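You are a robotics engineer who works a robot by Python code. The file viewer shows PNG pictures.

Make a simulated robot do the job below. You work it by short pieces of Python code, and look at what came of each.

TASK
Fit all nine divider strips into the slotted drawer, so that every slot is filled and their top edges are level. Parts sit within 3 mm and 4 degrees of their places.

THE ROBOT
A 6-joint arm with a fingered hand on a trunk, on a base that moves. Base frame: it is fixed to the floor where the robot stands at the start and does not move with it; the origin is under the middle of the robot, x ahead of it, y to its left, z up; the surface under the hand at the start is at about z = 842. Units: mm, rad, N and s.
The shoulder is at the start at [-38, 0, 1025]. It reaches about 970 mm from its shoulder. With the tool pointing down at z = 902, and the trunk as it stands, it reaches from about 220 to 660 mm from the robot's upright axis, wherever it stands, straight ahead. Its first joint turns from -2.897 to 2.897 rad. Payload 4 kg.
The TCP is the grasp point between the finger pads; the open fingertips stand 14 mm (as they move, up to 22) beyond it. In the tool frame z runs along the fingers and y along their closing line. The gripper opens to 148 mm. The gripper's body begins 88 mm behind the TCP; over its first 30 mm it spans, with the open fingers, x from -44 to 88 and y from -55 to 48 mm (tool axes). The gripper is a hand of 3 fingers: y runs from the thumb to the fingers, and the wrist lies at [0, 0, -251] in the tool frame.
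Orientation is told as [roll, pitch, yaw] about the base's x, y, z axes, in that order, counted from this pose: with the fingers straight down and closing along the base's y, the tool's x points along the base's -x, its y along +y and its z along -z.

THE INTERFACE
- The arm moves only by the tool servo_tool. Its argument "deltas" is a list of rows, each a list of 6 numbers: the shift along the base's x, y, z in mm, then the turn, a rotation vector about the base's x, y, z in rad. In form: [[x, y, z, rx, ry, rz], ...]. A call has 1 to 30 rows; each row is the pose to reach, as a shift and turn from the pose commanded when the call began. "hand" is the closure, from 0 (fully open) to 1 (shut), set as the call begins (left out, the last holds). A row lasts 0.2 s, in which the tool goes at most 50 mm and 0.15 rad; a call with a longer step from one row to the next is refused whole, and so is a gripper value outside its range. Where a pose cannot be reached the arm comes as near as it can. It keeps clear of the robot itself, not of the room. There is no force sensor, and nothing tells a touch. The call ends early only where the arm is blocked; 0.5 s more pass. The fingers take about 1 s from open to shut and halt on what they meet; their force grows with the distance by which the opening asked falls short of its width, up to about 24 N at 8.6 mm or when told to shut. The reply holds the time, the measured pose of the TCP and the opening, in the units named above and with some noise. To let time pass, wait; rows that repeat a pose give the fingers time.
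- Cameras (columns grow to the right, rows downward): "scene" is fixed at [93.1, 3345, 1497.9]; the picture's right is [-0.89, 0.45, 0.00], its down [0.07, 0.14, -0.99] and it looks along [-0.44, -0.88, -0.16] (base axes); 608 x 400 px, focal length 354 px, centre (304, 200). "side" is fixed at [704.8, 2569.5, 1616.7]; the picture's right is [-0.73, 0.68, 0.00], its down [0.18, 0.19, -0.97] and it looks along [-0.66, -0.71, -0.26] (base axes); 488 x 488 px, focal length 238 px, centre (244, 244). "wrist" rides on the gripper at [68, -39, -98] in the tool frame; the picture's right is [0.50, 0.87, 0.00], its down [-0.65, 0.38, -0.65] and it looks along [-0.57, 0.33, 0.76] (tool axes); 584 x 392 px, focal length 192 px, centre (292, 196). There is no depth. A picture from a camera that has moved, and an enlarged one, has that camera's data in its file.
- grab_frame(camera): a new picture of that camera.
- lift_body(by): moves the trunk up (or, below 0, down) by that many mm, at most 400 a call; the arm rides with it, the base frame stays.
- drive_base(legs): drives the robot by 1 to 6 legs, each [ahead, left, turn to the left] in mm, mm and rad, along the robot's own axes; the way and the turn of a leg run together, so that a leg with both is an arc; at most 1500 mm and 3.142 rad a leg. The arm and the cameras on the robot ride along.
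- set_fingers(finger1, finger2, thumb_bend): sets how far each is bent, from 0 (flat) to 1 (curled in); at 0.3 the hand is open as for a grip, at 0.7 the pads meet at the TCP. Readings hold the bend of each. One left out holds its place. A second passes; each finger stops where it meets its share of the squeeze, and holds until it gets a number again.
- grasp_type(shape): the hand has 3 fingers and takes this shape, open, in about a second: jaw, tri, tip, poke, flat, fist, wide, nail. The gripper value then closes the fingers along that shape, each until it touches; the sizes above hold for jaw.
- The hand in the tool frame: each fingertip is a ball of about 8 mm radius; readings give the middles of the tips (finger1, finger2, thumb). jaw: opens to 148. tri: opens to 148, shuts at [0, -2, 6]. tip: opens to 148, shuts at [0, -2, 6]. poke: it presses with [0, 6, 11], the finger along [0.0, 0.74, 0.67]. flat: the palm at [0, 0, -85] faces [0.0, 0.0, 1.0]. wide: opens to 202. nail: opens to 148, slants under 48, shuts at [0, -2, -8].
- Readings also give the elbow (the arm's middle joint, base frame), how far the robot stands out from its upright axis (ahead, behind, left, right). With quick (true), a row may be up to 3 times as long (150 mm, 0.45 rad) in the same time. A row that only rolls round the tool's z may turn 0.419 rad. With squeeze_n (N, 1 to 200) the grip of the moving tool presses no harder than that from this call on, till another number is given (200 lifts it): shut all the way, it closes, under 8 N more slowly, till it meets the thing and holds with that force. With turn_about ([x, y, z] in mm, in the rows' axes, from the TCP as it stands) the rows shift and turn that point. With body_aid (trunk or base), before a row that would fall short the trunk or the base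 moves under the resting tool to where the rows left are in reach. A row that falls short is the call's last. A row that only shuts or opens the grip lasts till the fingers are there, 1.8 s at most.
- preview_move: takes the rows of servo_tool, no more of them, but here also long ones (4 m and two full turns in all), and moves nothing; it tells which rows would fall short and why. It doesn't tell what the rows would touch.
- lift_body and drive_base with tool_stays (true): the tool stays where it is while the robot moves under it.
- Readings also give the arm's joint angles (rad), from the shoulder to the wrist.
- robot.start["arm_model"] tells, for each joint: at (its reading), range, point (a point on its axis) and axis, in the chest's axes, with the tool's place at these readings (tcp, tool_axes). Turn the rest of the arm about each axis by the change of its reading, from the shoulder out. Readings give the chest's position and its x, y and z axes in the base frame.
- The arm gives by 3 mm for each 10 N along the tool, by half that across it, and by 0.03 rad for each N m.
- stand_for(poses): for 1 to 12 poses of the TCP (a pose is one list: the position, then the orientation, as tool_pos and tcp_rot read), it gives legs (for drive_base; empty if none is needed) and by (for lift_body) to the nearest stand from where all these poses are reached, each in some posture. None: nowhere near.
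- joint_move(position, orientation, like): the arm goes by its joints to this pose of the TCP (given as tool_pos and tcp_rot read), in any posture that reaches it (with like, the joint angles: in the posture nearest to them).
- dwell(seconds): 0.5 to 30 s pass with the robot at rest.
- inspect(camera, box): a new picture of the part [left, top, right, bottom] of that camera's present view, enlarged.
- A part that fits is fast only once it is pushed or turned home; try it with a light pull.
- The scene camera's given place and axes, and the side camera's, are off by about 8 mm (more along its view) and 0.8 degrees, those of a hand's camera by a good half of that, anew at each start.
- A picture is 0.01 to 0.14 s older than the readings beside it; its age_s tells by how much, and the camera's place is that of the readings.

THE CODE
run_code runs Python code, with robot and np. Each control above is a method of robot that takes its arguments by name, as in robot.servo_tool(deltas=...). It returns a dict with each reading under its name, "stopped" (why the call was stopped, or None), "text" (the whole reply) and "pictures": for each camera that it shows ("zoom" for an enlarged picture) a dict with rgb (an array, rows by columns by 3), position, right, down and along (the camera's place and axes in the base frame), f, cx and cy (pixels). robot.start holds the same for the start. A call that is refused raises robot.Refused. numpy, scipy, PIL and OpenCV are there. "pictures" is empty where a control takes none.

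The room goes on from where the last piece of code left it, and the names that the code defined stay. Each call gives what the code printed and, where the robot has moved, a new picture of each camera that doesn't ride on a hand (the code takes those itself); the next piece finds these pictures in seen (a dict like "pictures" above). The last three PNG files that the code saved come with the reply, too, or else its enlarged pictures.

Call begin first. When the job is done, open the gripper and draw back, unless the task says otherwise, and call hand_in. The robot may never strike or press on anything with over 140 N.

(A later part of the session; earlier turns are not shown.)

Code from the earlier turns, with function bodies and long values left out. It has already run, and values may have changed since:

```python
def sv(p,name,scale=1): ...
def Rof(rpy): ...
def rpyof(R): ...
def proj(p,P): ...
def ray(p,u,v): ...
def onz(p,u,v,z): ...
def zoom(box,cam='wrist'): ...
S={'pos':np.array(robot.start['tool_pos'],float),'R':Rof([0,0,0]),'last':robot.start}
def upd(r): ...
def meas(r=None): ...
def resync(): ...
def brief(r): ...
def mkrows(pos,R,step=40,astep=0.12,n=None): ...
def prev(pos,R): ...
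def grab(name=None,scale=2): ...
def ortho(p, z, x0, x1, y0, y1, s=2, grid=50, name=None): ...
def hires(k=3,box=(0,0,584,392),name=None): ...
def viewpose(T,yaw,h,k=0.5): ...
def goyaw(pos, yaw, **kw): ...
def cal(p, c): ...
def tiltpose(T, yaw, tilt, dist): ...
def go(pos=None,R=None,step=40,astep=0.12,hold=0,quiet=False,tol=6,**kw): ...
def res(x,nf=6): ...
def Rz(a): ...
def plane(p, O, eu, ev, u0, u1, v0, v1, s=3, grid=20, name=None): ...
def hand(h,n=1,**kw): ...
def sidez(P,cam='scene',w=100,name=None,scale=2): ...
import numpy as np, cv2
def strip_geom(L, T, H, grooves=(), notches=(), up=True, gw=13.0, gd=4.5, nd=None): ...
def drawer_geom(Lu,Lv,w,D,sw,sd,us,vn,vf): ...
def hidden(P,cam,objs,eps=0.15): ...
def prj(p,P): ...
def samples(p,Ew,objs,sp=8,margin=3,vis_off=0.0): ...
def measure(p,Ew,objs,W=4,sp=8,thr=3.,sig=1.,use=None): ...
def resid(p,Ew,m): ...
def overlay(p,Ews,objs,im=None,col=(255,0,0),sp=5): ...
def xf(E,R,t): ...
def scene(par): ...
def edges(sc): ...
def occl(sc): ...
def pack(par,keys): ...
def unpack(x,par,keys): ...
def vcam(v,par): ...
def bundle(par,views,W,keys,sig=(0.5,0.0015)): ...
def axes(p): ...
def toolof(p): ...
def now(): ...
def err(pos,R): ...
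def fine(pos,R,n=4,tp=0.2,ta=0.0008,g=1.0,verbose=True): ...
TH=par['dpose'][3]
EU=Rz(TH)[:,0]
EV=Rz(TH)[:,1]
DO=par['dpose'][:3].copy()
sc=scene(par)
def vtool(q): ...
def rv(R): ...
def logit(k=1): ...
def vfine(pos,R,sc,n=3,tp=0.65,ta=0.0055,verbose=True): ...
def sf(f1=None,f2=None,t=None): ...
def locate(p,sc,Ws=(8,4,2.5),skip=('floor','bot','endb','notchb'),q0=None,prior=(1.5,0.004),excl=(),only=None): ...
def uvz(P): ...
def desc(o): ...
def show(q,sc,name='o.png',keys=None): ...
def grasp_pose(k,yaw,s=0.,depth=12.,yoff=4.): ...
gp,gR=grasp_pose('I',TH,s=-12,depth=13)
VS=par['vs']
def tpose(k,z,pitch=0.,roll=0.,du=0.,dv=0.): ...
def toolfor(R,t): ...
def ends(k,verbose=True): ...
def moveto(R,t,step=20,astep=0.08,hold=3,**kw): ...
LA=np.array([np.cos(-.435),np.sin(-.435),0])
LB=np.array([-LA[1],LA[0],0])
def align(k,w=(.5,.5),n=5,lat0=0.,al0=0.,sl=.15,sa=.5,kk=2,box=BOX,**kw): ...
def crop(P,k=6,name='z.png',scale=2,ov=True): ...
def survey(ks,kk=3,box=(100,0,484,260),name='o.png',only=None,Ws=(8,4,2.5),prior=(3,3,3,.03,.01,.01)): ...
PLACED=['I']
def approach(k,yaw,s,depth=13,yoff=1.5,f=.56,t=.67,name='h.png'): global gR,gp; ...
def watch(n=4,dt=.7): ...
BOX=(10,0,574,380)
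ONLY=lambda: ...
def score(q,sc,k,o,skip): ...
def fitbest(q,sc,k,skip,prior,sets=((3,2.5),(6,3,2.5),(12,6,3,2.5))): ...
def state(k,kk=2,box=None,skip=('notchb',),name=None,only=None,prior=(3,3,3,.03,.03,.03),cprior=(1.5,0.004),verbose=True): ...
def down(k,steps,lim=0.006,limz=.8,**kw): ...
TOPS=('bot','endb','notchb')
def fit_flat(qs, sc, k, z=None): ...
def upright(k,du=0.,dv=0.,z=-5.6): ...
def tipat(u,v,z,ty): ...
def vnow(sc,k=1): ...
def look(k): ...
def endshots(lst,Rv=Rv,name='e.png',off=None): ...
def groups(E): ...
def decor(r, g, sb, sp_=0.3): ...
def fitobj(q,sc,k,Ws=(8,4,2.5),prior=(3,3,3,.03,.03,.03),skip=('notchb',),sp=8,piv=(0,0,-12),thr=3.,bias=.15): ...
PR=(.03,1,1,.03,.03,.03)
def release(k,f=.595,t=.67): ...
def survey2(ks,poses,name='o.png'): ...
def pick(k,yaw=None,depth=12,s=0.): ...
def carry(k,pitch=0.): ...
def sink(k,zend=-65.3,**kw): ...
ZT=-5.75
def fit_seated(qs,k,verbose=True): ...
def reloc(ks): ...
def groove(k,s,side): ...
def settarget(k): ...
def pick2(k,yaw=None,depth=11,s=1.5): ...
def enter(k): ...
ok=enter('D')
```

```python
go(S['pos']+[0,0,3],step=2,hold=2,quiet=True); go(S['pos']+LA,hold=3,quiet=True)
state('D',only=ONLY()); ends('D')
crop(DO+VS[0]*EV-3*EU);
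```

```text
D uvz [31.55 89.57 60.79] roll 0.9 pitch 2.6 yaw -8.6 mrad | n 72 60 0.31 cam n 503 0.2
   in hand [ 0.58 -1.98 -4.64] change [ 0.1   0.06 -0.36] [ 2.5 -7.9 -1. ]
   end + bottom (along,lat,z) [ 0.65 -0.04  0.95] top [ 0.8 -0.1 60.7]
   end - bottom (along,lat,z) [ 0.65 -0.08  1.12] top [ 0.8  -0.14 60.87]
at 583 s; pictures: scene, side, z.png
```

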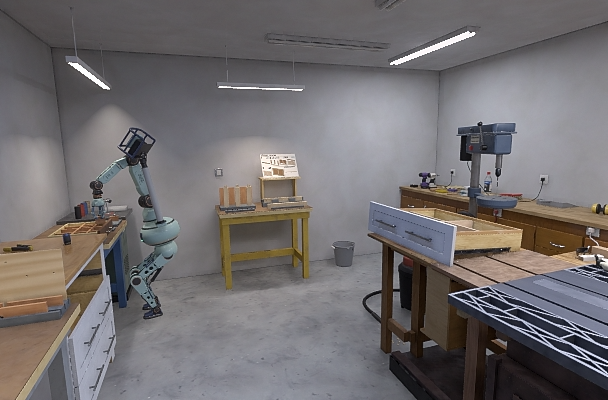

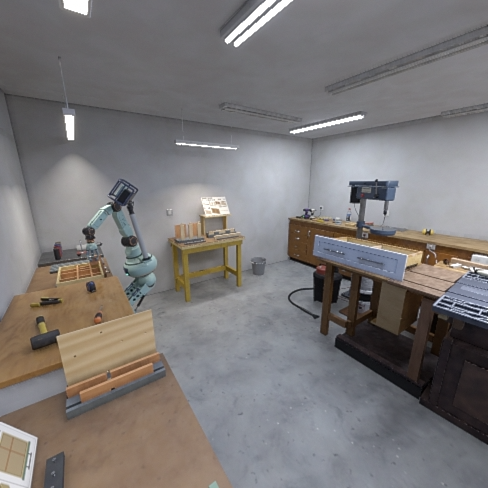

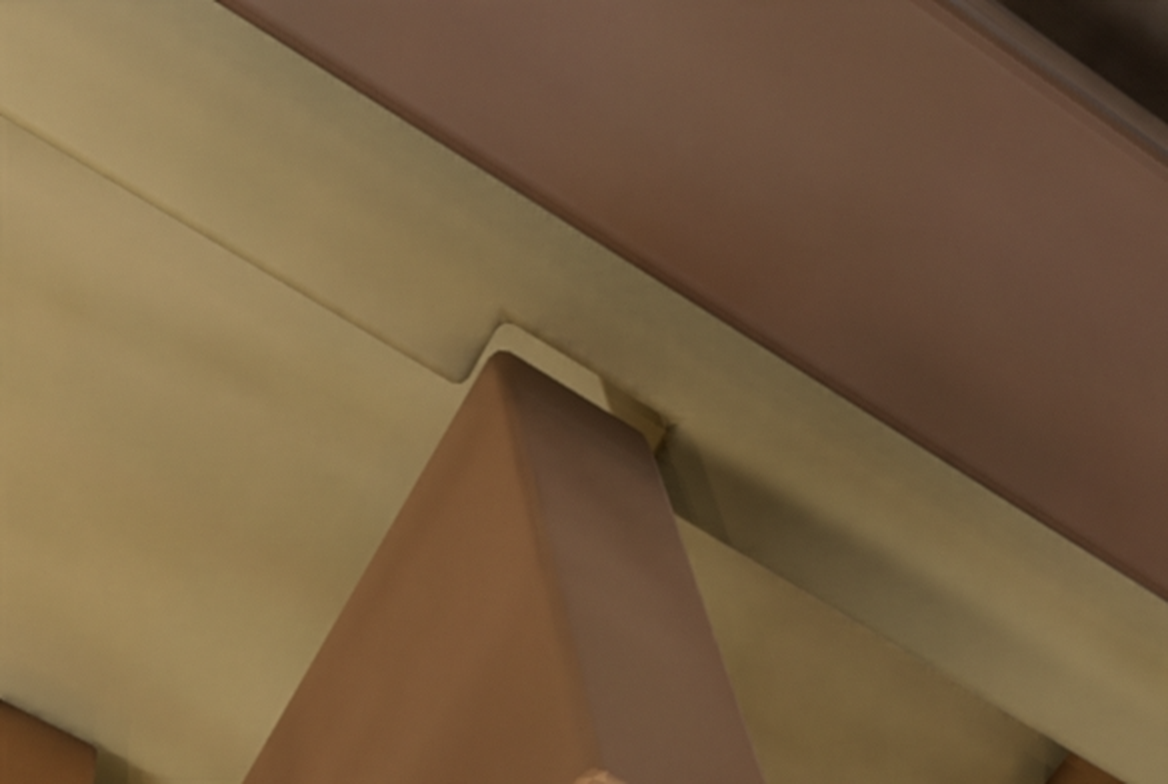

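```python
ok=down('D',[2,2],only=ONLY(),limz=1.0,lim=.008)
if ok:
    align('D',only=ONLY(),box=BOX,sl=.3,sa=.25,w=(.8,.2),al0=-.15,n=2)
    ok=down('D',[2,2,3],only=ONLY(),limz=1.0,lim=.008)
show(S['q'],sc); print(S['last']['fingertips'])
```

```text
down 2 + [ 0.66  0.05 -0.75] - [ 0.66 -0.1  -0.57] toplat 0.03 -0.13 inhand [-0.04  0.02  0.01] [-0.3  0.1  1.6] (72, 59, 506, np.float64(0.2))
down 2 + [ 0.71  0.09 -2.97] - [ 0.71  0.11 -2.77] toplat -0.1 -0.08 inhand [-0.04 -0.04  0.1 ] [ 2.3  0.4 -2.4] (71, 59, 512, np.float64(0.2))
  align + [ 0.69  0.08 -2.9 ] - [ 0.69  0.1  -2.68] step (-1, 0)
  align + [-0.31  0.32 -2.71] - [-0.31  0.19 -2.64] step (0, 0)
down 2 + [-0.01  0.07 -4.69] - [-0.01  0.28 -4.76] toplat -0.44 -0.23 inhand [-0.21 -0.06  0.31] [ 8.  -2.1 -4.3] (68, 54, 515, np.float64(0.2))
down 2 + [ 0.7   0.11 -7.11] - [ 0.7   0.43 -7.71] toplat -0.14 0.18 inhand [-0.23  0.27  0.56] [-4.  -7.7 -1.9] (68, 60, 523, np.float64(0.2))
down 3 + [ 0.98  0.29 -9.85] - [  0.99   0.63 -10.63] toplat -0.07 0.27 inhand [-0.17  0.05  0.13] [ 1.9 -2.4 -0.2] (68, 45, 523, np.float64(0.2))
[[13.8, 9.0, 5.7], [-16.0, 10.2, 6.6], [0.7, -13.3, 7.7]]
at 588 s; pictures: scene, side, o.png
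```

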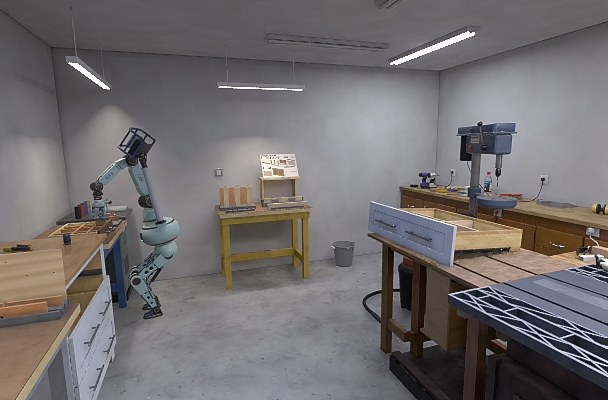

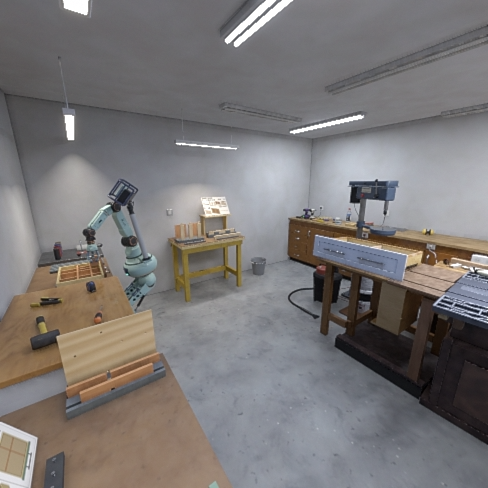

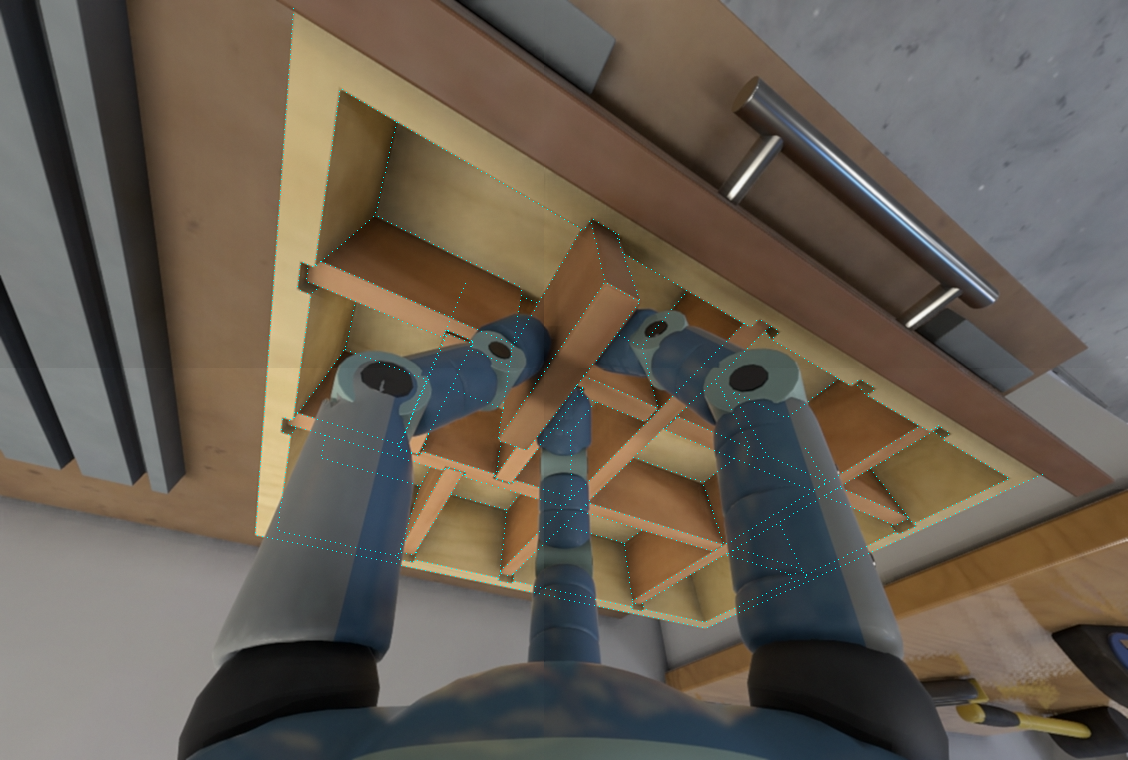

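```python
ok=down('D',[5],only=ONLY(),limz=1.5,lim=.02,prior=PR)
if ok: ok=sink('D',zend=-58)
print(ok,S['last']['fingertips'])
for i in range(2):
    down('D',[3],only=ONLY(),limz=1.5,lim=.02,prior=PR); print(S['last']['fingertips'])
show(S['q'],sc)
```

```text
down 5 + [  0.75   0.58 -15.03] - [  0.75   0.78 -15.35] toplat 0.47 0.67 inhand [-0.07  0.03  0.01] [-4.2  6.6  1.8] (64, 48, 533, np.float64(0.2))
down 15 + [  1.26   0.74 -29.77] - [  1.26   0.95 -30.27] toplat 0.79 1.0 inhand [0.04 0.11 0.12] [-2.7 -2.7 -0.1] (61, 54, 550, np.float64(0.2))
down 15 + [  0.96   0.57 -45.73] - [  0.96   0.89 -46.51] toplat 0.72 1.04 inhand [ 0.06  0.03 -0.06] [-1.6 -4.3 -1.5] (54, 53, 554, np.float64(0.22))
down 9 + [  0.73   0.81 -55.5 ] - [  0.73   1.01 -55.68] toplat 0.72 0.92 inhand [-0.1  -0.15 -0.13] [4.  8.4 1.7] (48, 41, 579, np.float64(0.23))
down 2 + [  0.89   0.71 -57.27] - [  0.89   1.01 -57.64] toplat -0.17 0.13 inhand [ 0.04 -0.91  0.32] [13.  -3.  -0.8] (47, 42, 582, np.float64(0.24))
True [[12.9, 8.7, 5.4], [-10.9, 9.1, 6.3], [0.2, -13.5, 7.0]]
down 3 + [  2.15   0.8  -57.53] - [  2.16   0.54 -58.65] toplat 0.71 0.45 inhand [ 0.07  0.35 -0.74] [-13.   -5.4  10.4] (48, 44, 589, np.float64(0.24))
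[[12.9, 8.7, 5.4], [-9.7, 8.9, 4.4], [0.4, -14.0, 6.6]]
down 3 + [  1.     0.5  -60.98] - [  1.01   0.76 -59.86] toplat -0.19 0.07 inhand [-0.43 -0.12  0.26] [  8.7  35.4 -10. ] (42, 33, 565, np.float64(0.27))
CATCH
[[11.9, 9.6, 4.4], [-14.1, 9.0, 6.2], [0.2, -13.6, 6.7]]
at 598 s; pictures: scene, side, o.png
```

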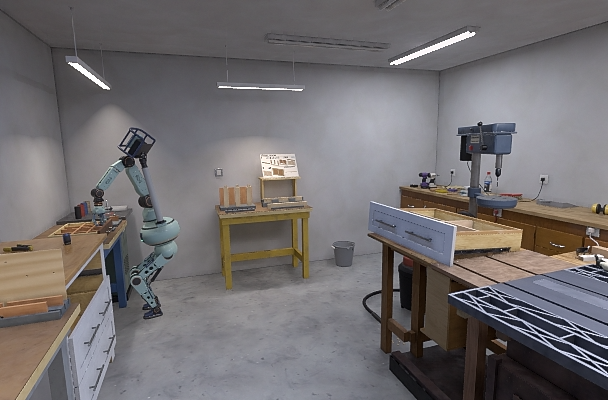

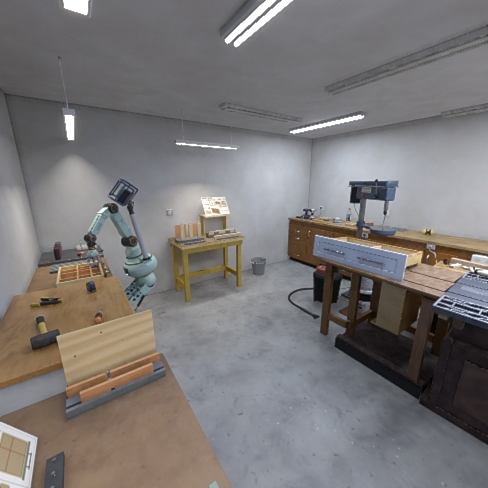

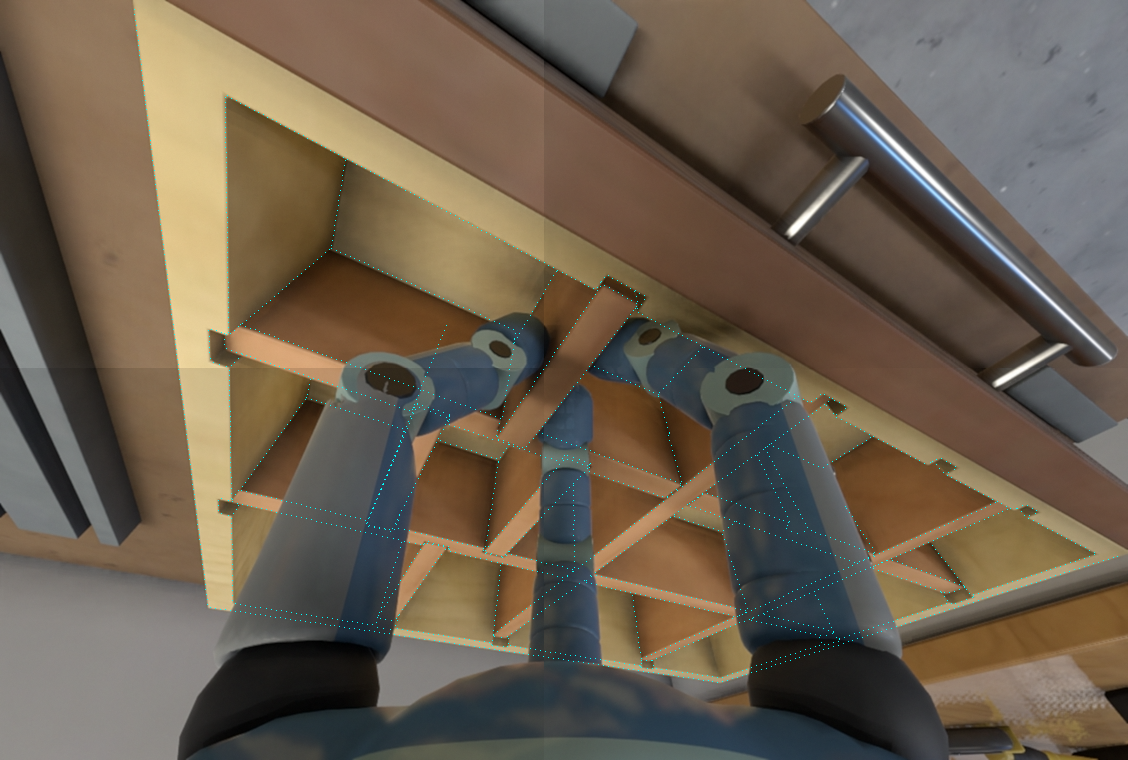

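```python
def release2(k):
    go(S['pos']+[0,0,1.5],hold=1,quiet=True)
    sf(.655,.655,.63); watch(1); S['held']=None
    go(S['pos']+3*EV,step=1,hold=2,quiet=True)
    go(S['pos']+[0,0,12],step=3,quiet=True); go(S['pos']+[0,0,50],step=12,quiet=True)
    hand(0.0,4); upright(k,z=ZT)
    if k not in PLACED: PLACED.append(k)
release2('D')
def views2(poses):
    qs=[]
    for T,yaw,h in poses:
        pos,R=viewpose(T,yaw,h); go(pos,R,hold=3,quiet=True); p=hires(3,(100,0,484,260)); q,x,n,e=locate(p,sc,only=('dr',)); qs.append(q)
    return qs
qs=views2([([360,150,895],-1.7,220),([380,200,895],-0.2,220)])
for k in PLACED:
    fit_seated(qs,k); o,n,e=fit_flat(qs,sc,k); print('     free',desc(o))
show(qs[0],sc,'s.png'); show(qs[1],sc)
```

```text
sf {'finger1': 0.655, 'finger2': 0.655, 'thumb_bend': 0.63} w 18.2 bend [0.65, 0.66, 0.62] tips [[15.3, 7.2, 6.1], [-11.6, 6.9, 6.7], [0.2, -21.3, 6.5]] None
    17.8 [0.66, 0.65, 0.62] [[13.6, 7.9, 3.2], [-15.2, 11.7, 3.3], [0.2, -21.3, 6.5]]
hand 0.0 w 147.2 bend [0.3, 0.3, 0.3] tips [[71.5, 40.5, 6.2], [-71.0, 40.2, 5.3], [0.0, -82.6, 5.9]] pos [326.8, 160.4, 952.7] [0.009, -0.003, -0.146] None
I du,dv [ 0.26 -0.77] yaw 0.4 [184, 254]
     free uvz [ 68.46 199.16  -6.45] roll 2.2 pitch -1.2 yaw -1570.9 mrad
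F du,dv [ 0.45 -0.41] yaw -0.1 [199, 200]
     free uvz [162.49 199.1   -6.42] roll -14.0 pitch 0.2 yaw 1570.5 mrad
H du,dv [-0.91 -0.41] yaw -1.2 [106]
     free uvz [139.54 314.08  -5.72] roll 1.5 pitch 0.9 yaw -0.3 mrad
E du,dv [ 0.48 -0.49] yaw -0.2 [144, 147]
     free uvz [140.52 174.42  -5.79] roll 66.9 pitch -3.4 yaw -3140.6 mrad
B du,dv [ 0.1  -0.68] yaw 6.7 [55, 55]
     free uvz [223.97  89.33  -5.75] roll 5.3 pitch 4.9 yaw 5.6 mrad
C du,dv [ 0.04 -0.32] yaw 6.6 [59, 58]
     free uvz [115.06 119.51  -5.62] roll 23.8 pitch 7.2 yaw -1.0 mrad
A du,dv [-0.1  -0.69] yaw 4.8 [51, 65]
     free uvz [115.2   58.92  -6.12] roll 36.8 pitch 1.0 yaw 3.5 mrad
D du,dv [-0.23 -0.18] yaw -0.5 [52, 67]
     free uvz [30.42 89.35 -6.12] roll 106.2 pitch -13.5 yaw -4.0 mrad
at 613 s; pictures: scene, side, s.png, o.png
```

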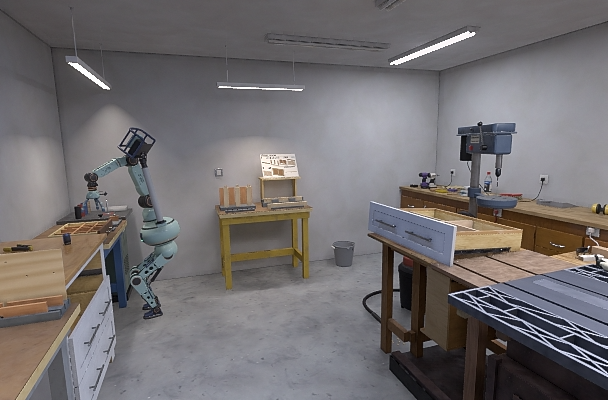

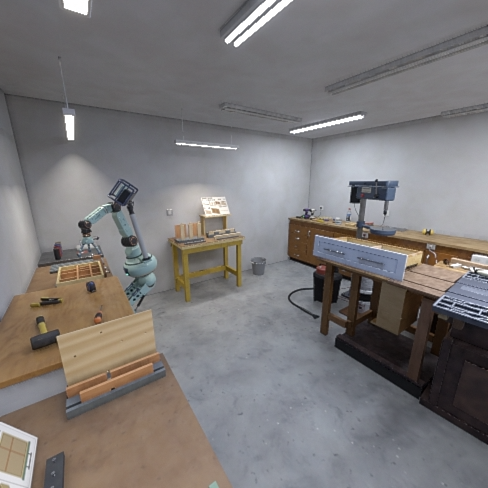

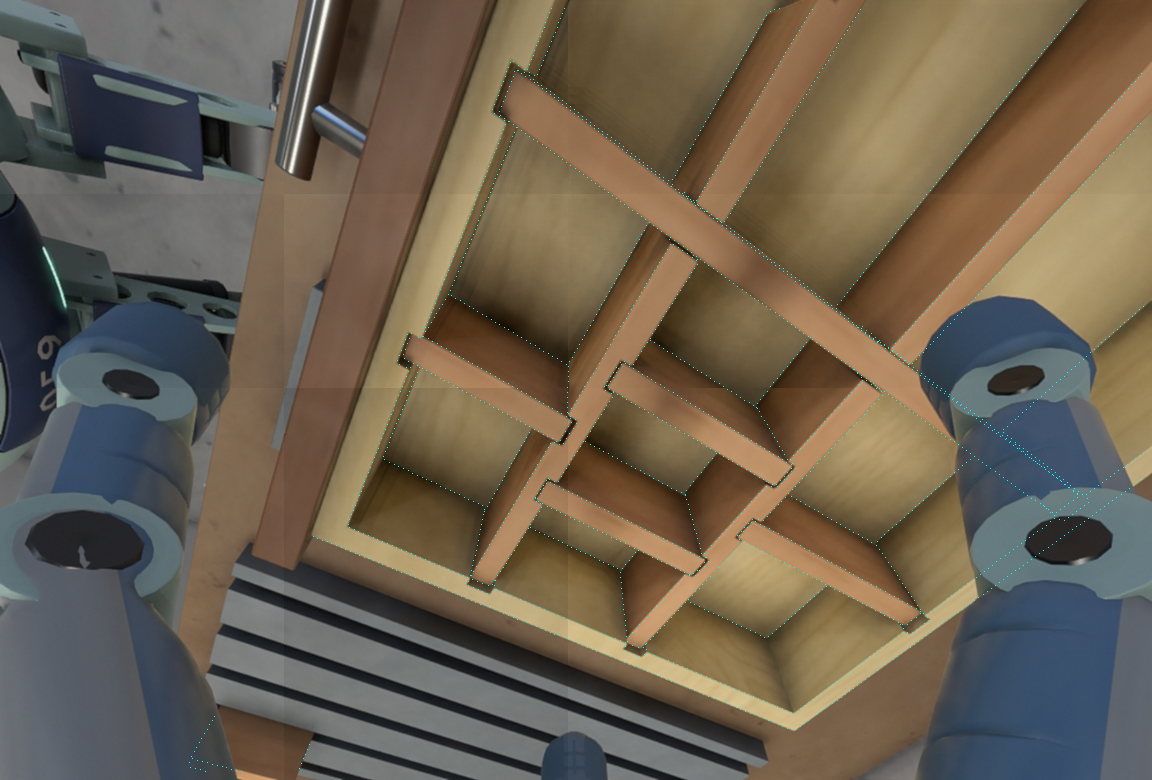

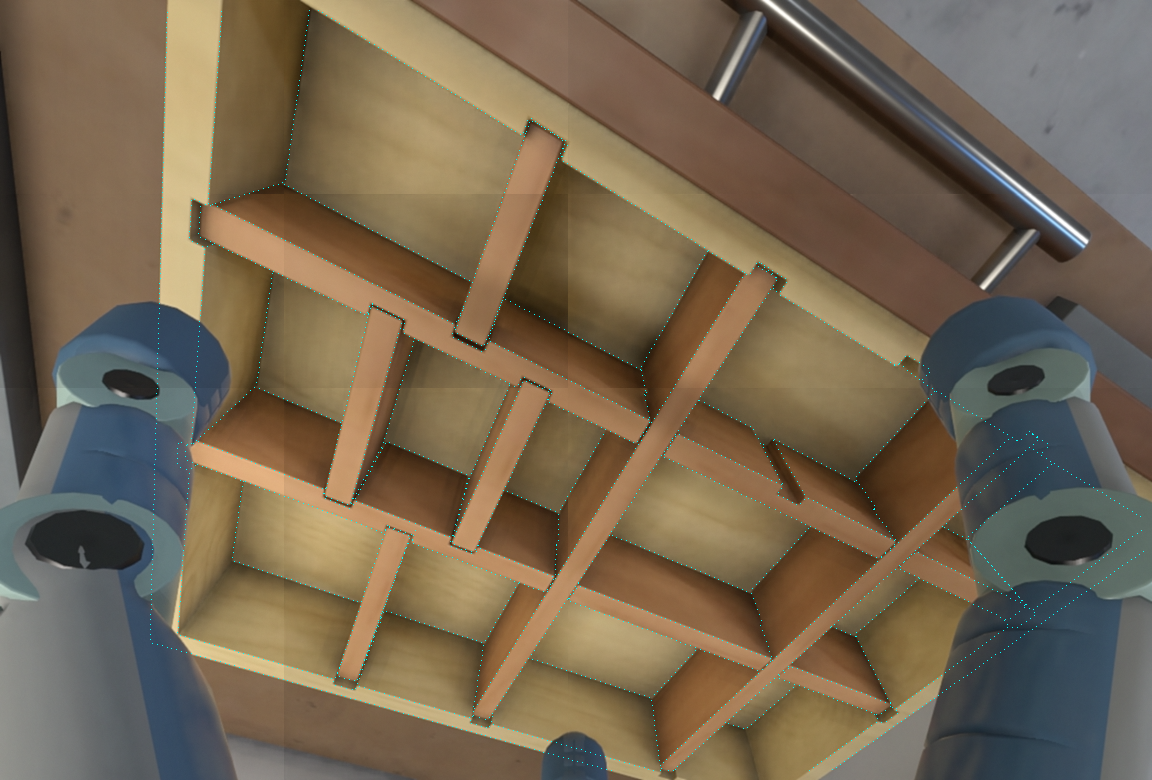

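```python
pick2('G',depth=10.5)
```

```text
NOTE ["out of reach, approached as far as the arm can: row 9 (row 9: the arm would meet the robot's body; short by 14.0 mm and 0.0 rad)"]
OFF [ 241.9 -186.3 1017. ] t: 615.1
tool_pos: [256.0, -134.7, 1017.0]
tcp_rot: [0.003, -0.001, -0.148]
width: 146.9
shape: jaw
bend: [0.3, 0.3, 0.3]
fingertips: [[71.5, 40.5, 6.2], [-71.0, 40.2, 5.3], [-0.1, -82.2, 6.5]]
joint angles: [0.51, -0.264, 0.0, 2.164, 0.106, 1.079, -1.976]
elbow: [-22.5, 27.7, 1400.4]
out of reach, approached as far as the arm can: row 9 (row 9: the arm would meet the robot's body; short by 14.0 mm and 0.0 rad)
joints allow a turn about the tool's z of: [4.887, -1.047]
trunk travel left (down, up): [-175.0, 142.0]
robot x, y, heading: [-2.2, 1.3, -0.006]
stands out: [344.0, 313.0, 356.0, 260.0]
chest position: [-67.8, 0.5, 1030.1]
chest axes: [[0.9823, 0.0001, -0.1874], [0.0, 1.0, 0.0001], [0.1874, -0.0001, 0.9823]]
Traceback (most recent call last):
  File "code77", line 2, in <module>
    pick2('G',depth=10.5)
    ~~~~~^^^^^^^^^^^^^^^^
  File "code70", line 6, in pick2
    approach(k,yaw,s=s,depth=depth,yoff=-2.3,f=.59,t=.645,name=None); v0=uvz(sc[k][1])[1]
    ~~~~~~~~^^^^^^^^^^^^^^^^^^^^^^^^^^^^^^^^^^^^^^^^^^^^^^^^^^^^^^^^
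  File "code31", line 6, in approach
    go([gp[0],gp[1],max(S['pos'][2],1000)],gR,quiet=True)
    ~~^^^^^^^^^^^^^^^^^^^^^^^^^^^^^^^^^^^^^^^^^^^^^^^^^^^
  File "code11", line 18, in go
    print('OFF',S['pos'].round(1),r['text']); resync(); raise RuntimeError('move fell short')
                                                        ^^^^^^^^^^^^^^^^^^^^^^^^^^^^^^^^^^^^^
RuntimeError: move fell short
at 615 s; pictures: scene, side
```

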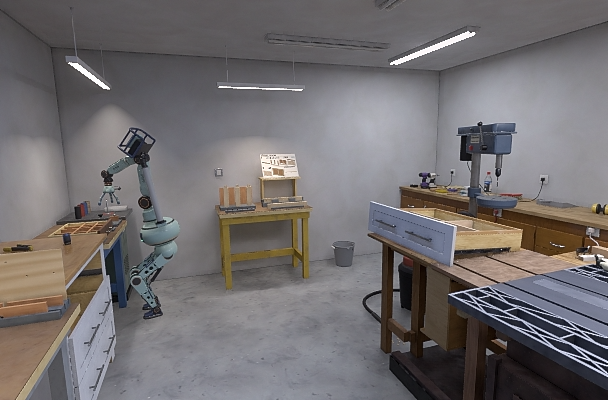

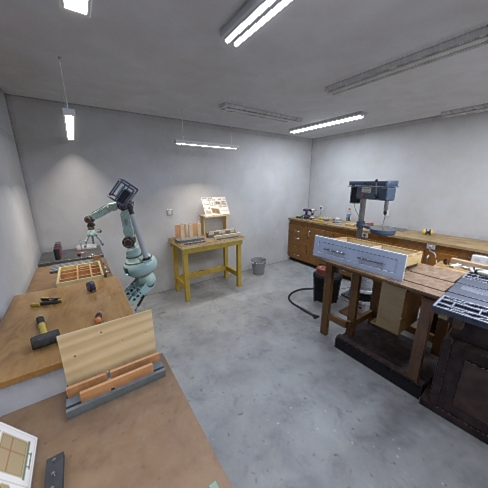

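```python
go([330,-170,980],Rof([0,0,TH]))
for z in (990,965,945,927,880):
    print(z,prev([242,-186,z],Rof([0,0,TH])).split('\n')[0])
print(robot.stand_for(poses=[[242,-186,1000,0,0,float(TH)],[242,-186,880,0,0,float(TH)],[345,310,1000,0,0,float(TH)],[345,310,880,0,0,float(TH)]])['text'])
```

```text
t 616.1 pos [333.3, -171.7, 982.2] rot [0.002, 0.003, -0.13] w 146.9 stop None
990 every row is in reach
965 every row is in reach
945 every row is in reach
927 every row is in reach
880 every row is in reach
legs: []
by: 0.0
at 616 s; pictures: scene, side
```

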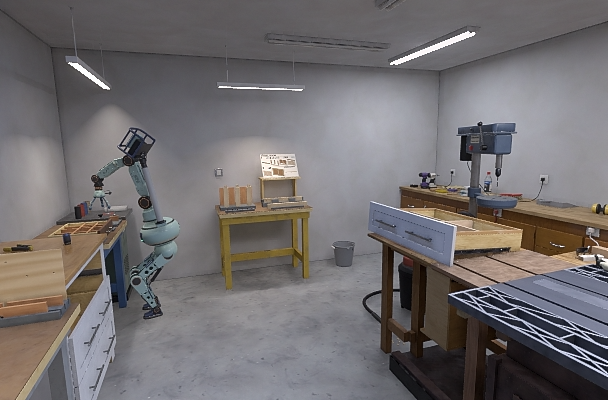

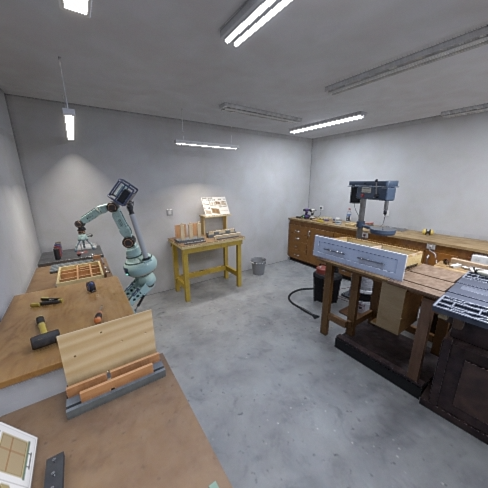

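```python
def approach(k,yaw,s,depth=13,yoff=1.5,f=.56,t=.67,name='h.png',ztop=960):
    global gp,gR
    S['held']=None
    gp,gR=grasp_pose(k,yaw,s=s,depth=depth,yoff=yoff)
    sf(f,f,t)
    go([gp[0],gp[1],ztop],gR,quiet=True,step=20)
    go(gp+[0,0,45],gR,hold=3,step=25,quiet=True)
    p=hires(2,BOX); q,_,n,e=locate(p,sc,excl=(k,)); print('before',desc(sc[k]),'cam',n,round(e,2))
    sc[k],x,n,e=fitobj(q,sc,k,skip=('bot','endb','notchb'),prior=(2,2,.2,.02,.001,.004)); print('now   ',desc(sc[k]),n,round(e,2))
    gp,gR=grasp_pose(k,yaw,s=s,depth=depth,yoff=yoff)
    go(S['pos']-[0,0,20],step=8,hold=2,quiet=True); vfine(gp+[0,0,25],gR,sc,n=2,tp=.75)
    go(S['pos']-[0,0,15],step=5,hold=2,quiet=True); vfine(gp+[0,0,10],gR,sc,n=1,tp=.75)
    go(S['pos']-[0,0,10],step=4,hold=2,quiet=True); vfine(gp,gR,sc,n=0)
    print(S['last']['fingertips'])
pick2('G',depth=10.5)
```

```text
sf {'finger1': 0.59, 'finger2': 0.59, 'thumb_bend': 0.645} w 38.0 bend [0.54, 0.54, 0.64] tips [[30.7, 17.3, 10.4], [-31.2, 17.9, 9.1], [0.5, -25.1, 8.8]] None
before uvz [  -5.07 -260.69   -8.26] roll -15.6 pitch 0.0 yaw 1.7 mrad cam 249 0.31
now    uvz [  -5.91 -259.82   -8.23] roll -8.1 pitch -0.0 yaw 1.0 mrad 45 0.12
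 vfine [-1.78  2.73 -2.87] [ 7.6  0.3 -3.2] 127 0.26
 vfine [-0.51  0.77  0.16] [ 0.2  4.7 -3.7] 124 0.25
 vfine [-0.03 -0.5   0.05] [ 0.6  4.8 -3. ] 125 0.23
 vfine [-0.21 -0.02 -0.2 ] [ 0.7  4.3 -2.7] 129 0.32
 vfine [-0.11 -0.12  0.82] [ 0.7  5.2 -2.2] 122 0.31
[[25.3, 14.0, 6.0], [-25.5, 14.0, 5.5], [0.0, -18.8, 5.1]]
sf {'finger1': 0.64, 'finger2': 0.64, 'thumb_bend': 0.67} w 12.9 bend [0.65, 0.65, 0.67] tips [[14.9, 9.6, 4.5], [-15.3, 10.0, 5.9], [0.3, -13.8, 5.7]] None
sf {'finger1': 0.665, 'finger2': 0.665, 'thumb_bend': 0.685} w 10.8 bend [0.65, 0.65, 0.69] tips [[12.8, 8.3, 8.3], [-13.2, 9.1, 7.6], [-0.7, -14.4, 7.8]] None
    10.7 [0.65, 0.65, 0.69] [[12.8, 8.3, 8.3], [-13.2, 8.8, 7.9], [-0.7, -14.4, 7.8]]
    10.7 [0.65, 0.65, 0.69] [[12.8, 8.3, 8.3], [-13.2, 8.8, 7.9], [-0.7, -14.4, 7.8]]
    10.7 [0.65, 0.65, 0.69] [[12.8, 8.3, 8.3], [-13.2, 8.8, 7.9], [-0.7, -14.4, 7.8]]
G uvz [  -6.16 -262.7    -6.96] roll 3.9 pitch 10.4 yaw 15.3 mrad | n 58 59 0.25 cam n 244 0.38
   in hand [ 1.68 -2.78 -5.92] change [-0.47 -0.4   0.38] [12.4 11.8 15.6]
lean -2.88
t 633.1 pos [243.8, -183.1, 920.2] rot [0.004, -0.004, -0.133] w 10.8 stop None
[[12.8, 8.3, 8.3], [-13.3, 9.2, 7.0], [0.1, -14.1, 6.2]]
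G uvz [  -4.86 -259.04   28.4 ] roll -2.5 pitch 4.5 yaw 11.3 mrad | n 69 62 0.25 cam n 268 0.34
   in hand [ 1.36 -2.47 -5.25] change [ 0.41  0.21 -0.67] [-7.5 -6.3 -3.8]
at 633 s; pictures: scene, side, o.png
```

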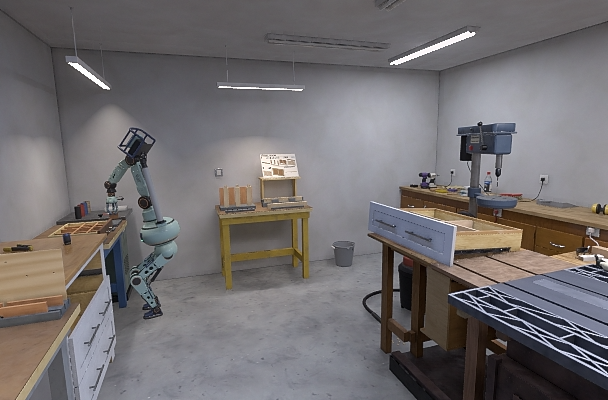

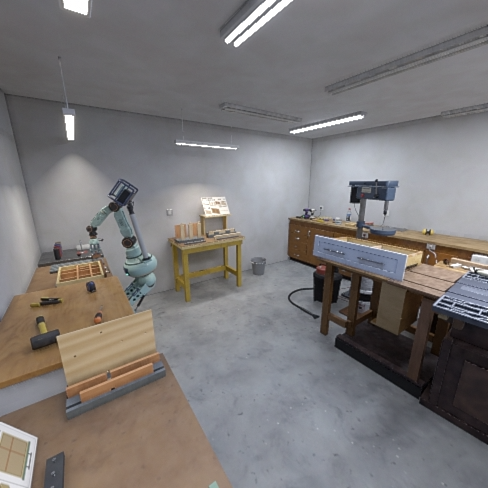

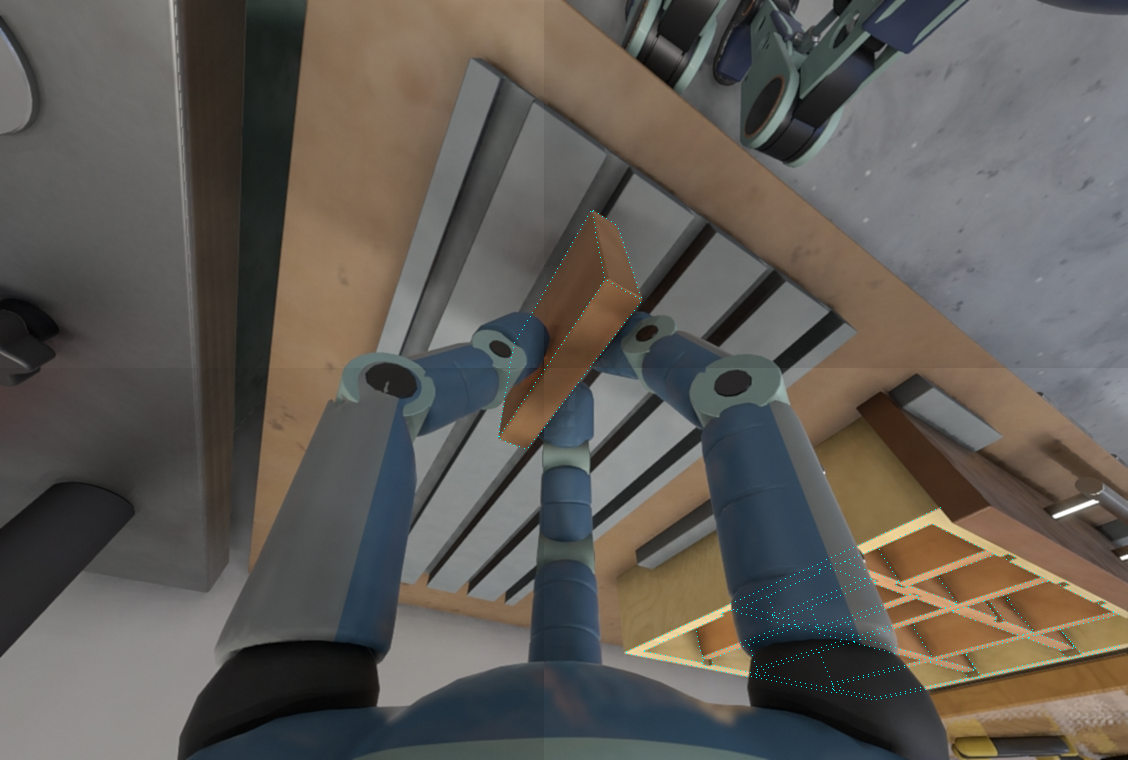

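```python
go(S['pos']+[0,0,15],step=8,quiet=True); go([340,-170,S['pos'][2]],step=20,quiet=True); go(S['pos']-[0,0,10],quiet=True)
settarget('G'); carry('G')
q=reloc('I'); settarget('G'); ends('G'); show(S['q'],sc); print(S['last']['fingertips'])
```

```text
target G [ -4.95 244.78   0.  ] [ 67.25 244.16  -5.75] [ 31.1482 244.4696  -0.0086]
t 643.1 pos [349.4, 308.2, 996.4] rot [0.005, -0.01, -0.148] w 10.7 stop None
G uvz [ 32.86 241.57 105.44] roll 5.2 pitch -8.2 yaw -12.4 mrad | n 68 64 0.27 cam n 624 0.28
   in hand [ 1.54 -2.53 -5.2 ] change [-0.07  0.01 -0.06] [ 5.8 -8.2 -7.7]
G uvz [ 30.54 244.36  76.68] roll 0.5 pitch -5.7 yaw -14.3 mrad | n 65 51 0.37 cam n 630 0.25
   in hand [ 1.75 -2.91 -6.16] change [-0.21 -0.32  0.96] [ 4.8 -0.6 -1.7]
   end + bottom (along,lat,z) [-0.27 -0.28 17.13] top [-0.61 -0.31 76.88]
   end - bottom (along,lat,z) [-0.27  0.11 16.73] top [-0.61  0.08 76.48]
G uvz [ 30.61 244.34  76.51] roll 0.0 pitch -4.1 yaw -15.4 mrad | n 98 68 0.5 cam n 719 0.29
   in hand [ 1.66 -2.94 -6.04] change [ 0.07 -0.03 -0.11] [-0.5  2.1 -1.1]
   end + bottom (along,lat,z) [-0.3  -0.37 16.9 ] top [-0.54 -0.37 76.65]
   end - bottom (along,lat,z) [-0.3   0.1  16.61] top [-0.54  0.1  76.36]
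I du,dv [ 0.24 -0.84] yaw -0.7 [174]
target G [ -4.95 244.78   0.  ] [ 67.27 244.08  -5.75] [ 31.161  244.4325  -0.0096]
   end + bottom (along,lat,z) [-0.31 -0.3  16.9 ] top [-0.56 -0.3  76.65]
   end - bottom (along,lat,z) [-0.31  0.1  16.61] top [-0.55  0.1  76.36]
[[12.1, 9.2, 7.7], [-13.3, 9.2, 7.0], [0.1, -14.1, 6.2]]
at 645 s; pictures: scene, side, o.png
```

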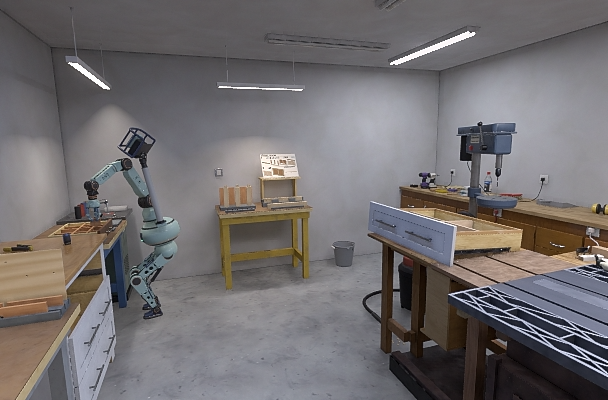

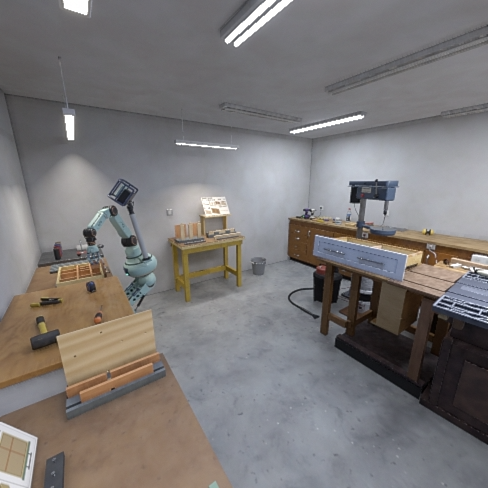

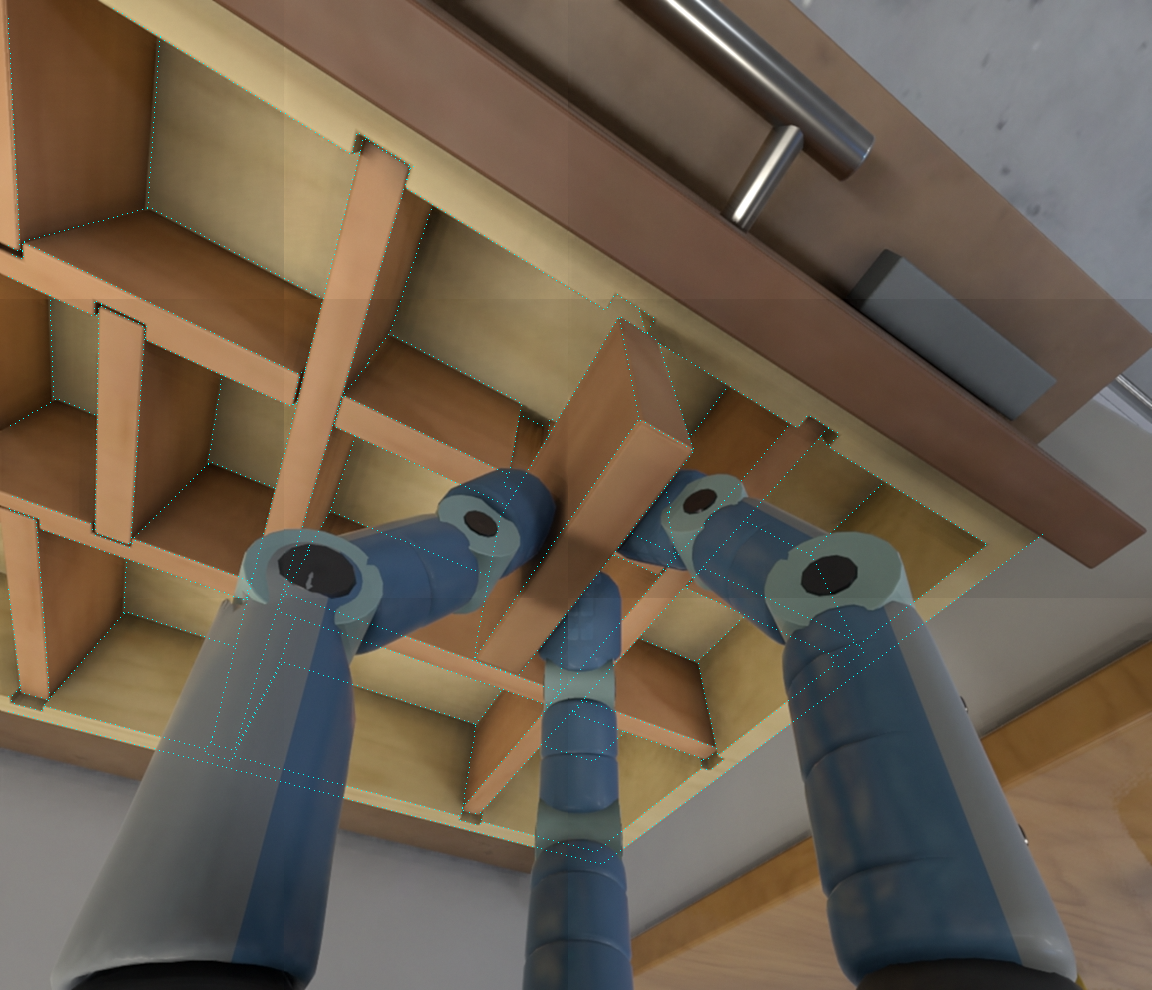

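```python
go(S['pos']-[0,0,14],Rz(.0087)@S['R'],step=4,hold=3,quiet=True)
align('G',only=ONLY(),box=BOX,sl=.15,sa=.35,w=(.3,.7),al0=.3,n=4); print(S['ht'])
crop(DO+VS[2]*EV-3*EU);
```

```text
align + [0.71 0.81 2.31] - [0.71 0.56 1.98] step (0, -1)
  align + [ 0.24 -0.23  2.28] - [ 0.24 -0.51  1.97] step (0, 0)
[ 1.46553166 -2.59111163 -5.20102622]
at 647 s; pictures: scene, side, z.png
```

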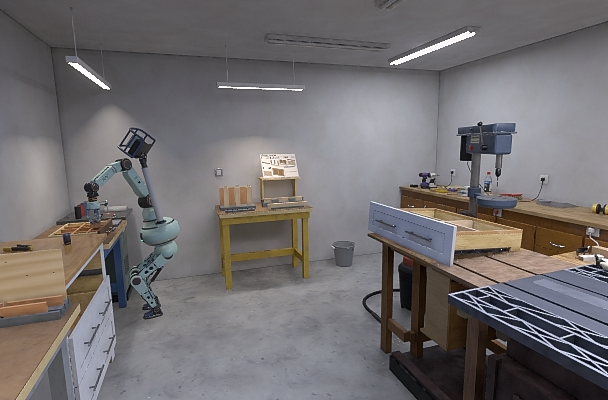

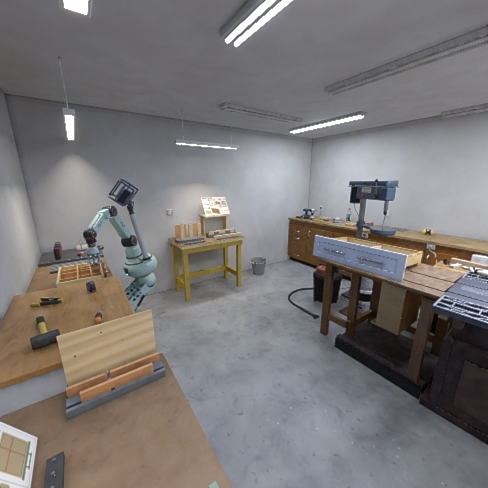

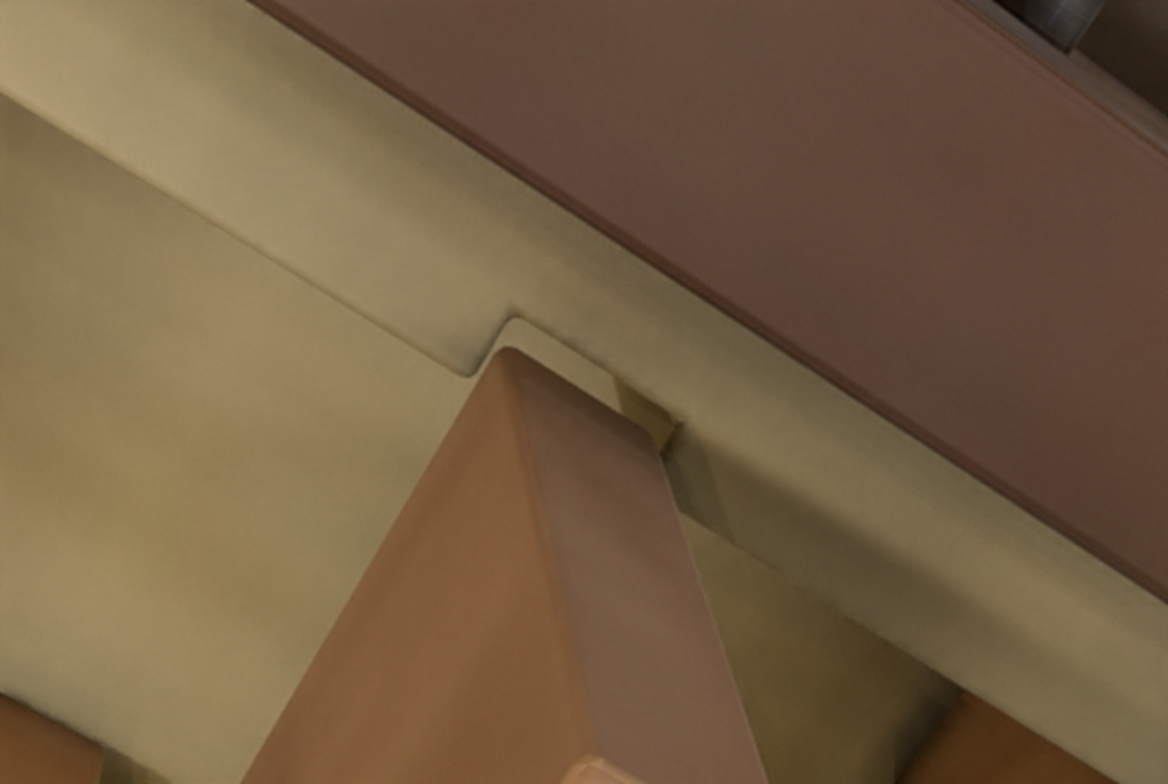

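```python
align('G',only=ONLY(),box=BOX,sl=.12,sa=.8,w=(0,1),al0=.8,n=4)
ok=down('G',[2,2],only=ONLY(),limz=1.3,lim=.008)
if ok:
    align('G',only=ONLY(),box=BOX,sl=.25,sa=.35,w=(.8,.2),al0=-.15,n=3)
    ok=down('G',[2,2,2,3],only=ONLY(),limz=1.3,lim=.01)
show(S['q'],sc); print(S['last']['fingertips'])
```

```text
align + [ 0.24 -0.22  2.21] - [ 0.24 -0.51  1.95] step (1, 1)
  align + [ 1.14 -0.52  2.15] - [ 1.14 -0.8   1.9 ] step (0, 1)
  align + [1.68 0.99 2.  ] - [1.68 0.72 1.76] step (-1, -1)
  align + [0.5  0.3  2.01] - [0.5  0.05 1.63] step (0, 0)
down 2 + [ 0.5   0.38 -0.18] - [ 0.5   0.11 -0.45] toplat 0.45 0.18 inhand [-0.07 -0.03  0.02] [1.1 1.7 0.3] (68, 61, 655, np.float64(0.26))
down 2 + [ 0.04  0.64 -1.94] - [ 0.04  0.38 -2.21] toplat 0.68 0.41 inhand [ 0.03 -0.03 -0.06] [ 0.5 -0.  -0. ] (65, 57, 656, np.float64(0.24))
  align + [ 0.06  0.63 -1.93] - [ 0.06  0.37 -2.22] step (0, -1)
  align + [-0.17 -0.06 -2.02] - [-0.17  0.03 -2.42] step (0, 0)
down 2 + [-0.29 -0.1  -3.72] - [-0.29 -0.08 -3.96] toplat -0.24 -0.22 inhand [ 0.01  0.02 -0.07] [-3.3  2.5  1. ] (69, 66, 660, np.float64(0.27))
down 2 + [ 0.66 -0.21 -5.9 ] - [ 0.66 -0.   -6.08] toplat -0.62 -0.42 inhand [-0.04 -0.04  0.01] [ 4.5  0.7 -2.7] (67, 62, 663, np.float64(0.26))
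down 2 + [ 0.52  0.1  -8.26] - [ 0.53  0.29 -9.07] toplat -0.04 0.15 inhand [-0.32  0.29  0.56] [-4.3 -9.1  0. ] (66, 55, 661, np.float64(0.25))
down 3 + [  0.67   0.04 -11.32] - [  0.67   0.34 -11.98] toplat -0.91 -0.62 inhand [ 0.04 -0.23 -0.15] [13.2  2.1 -1.5] (64, 53, 657, np.float64(0.27))
[[11.7, 8.8, 6.5], [-13.3, 9.2, 7.0], [0.1, -14.1, 6.2]]
at 656 s; pictures: scene, side, o.png
```

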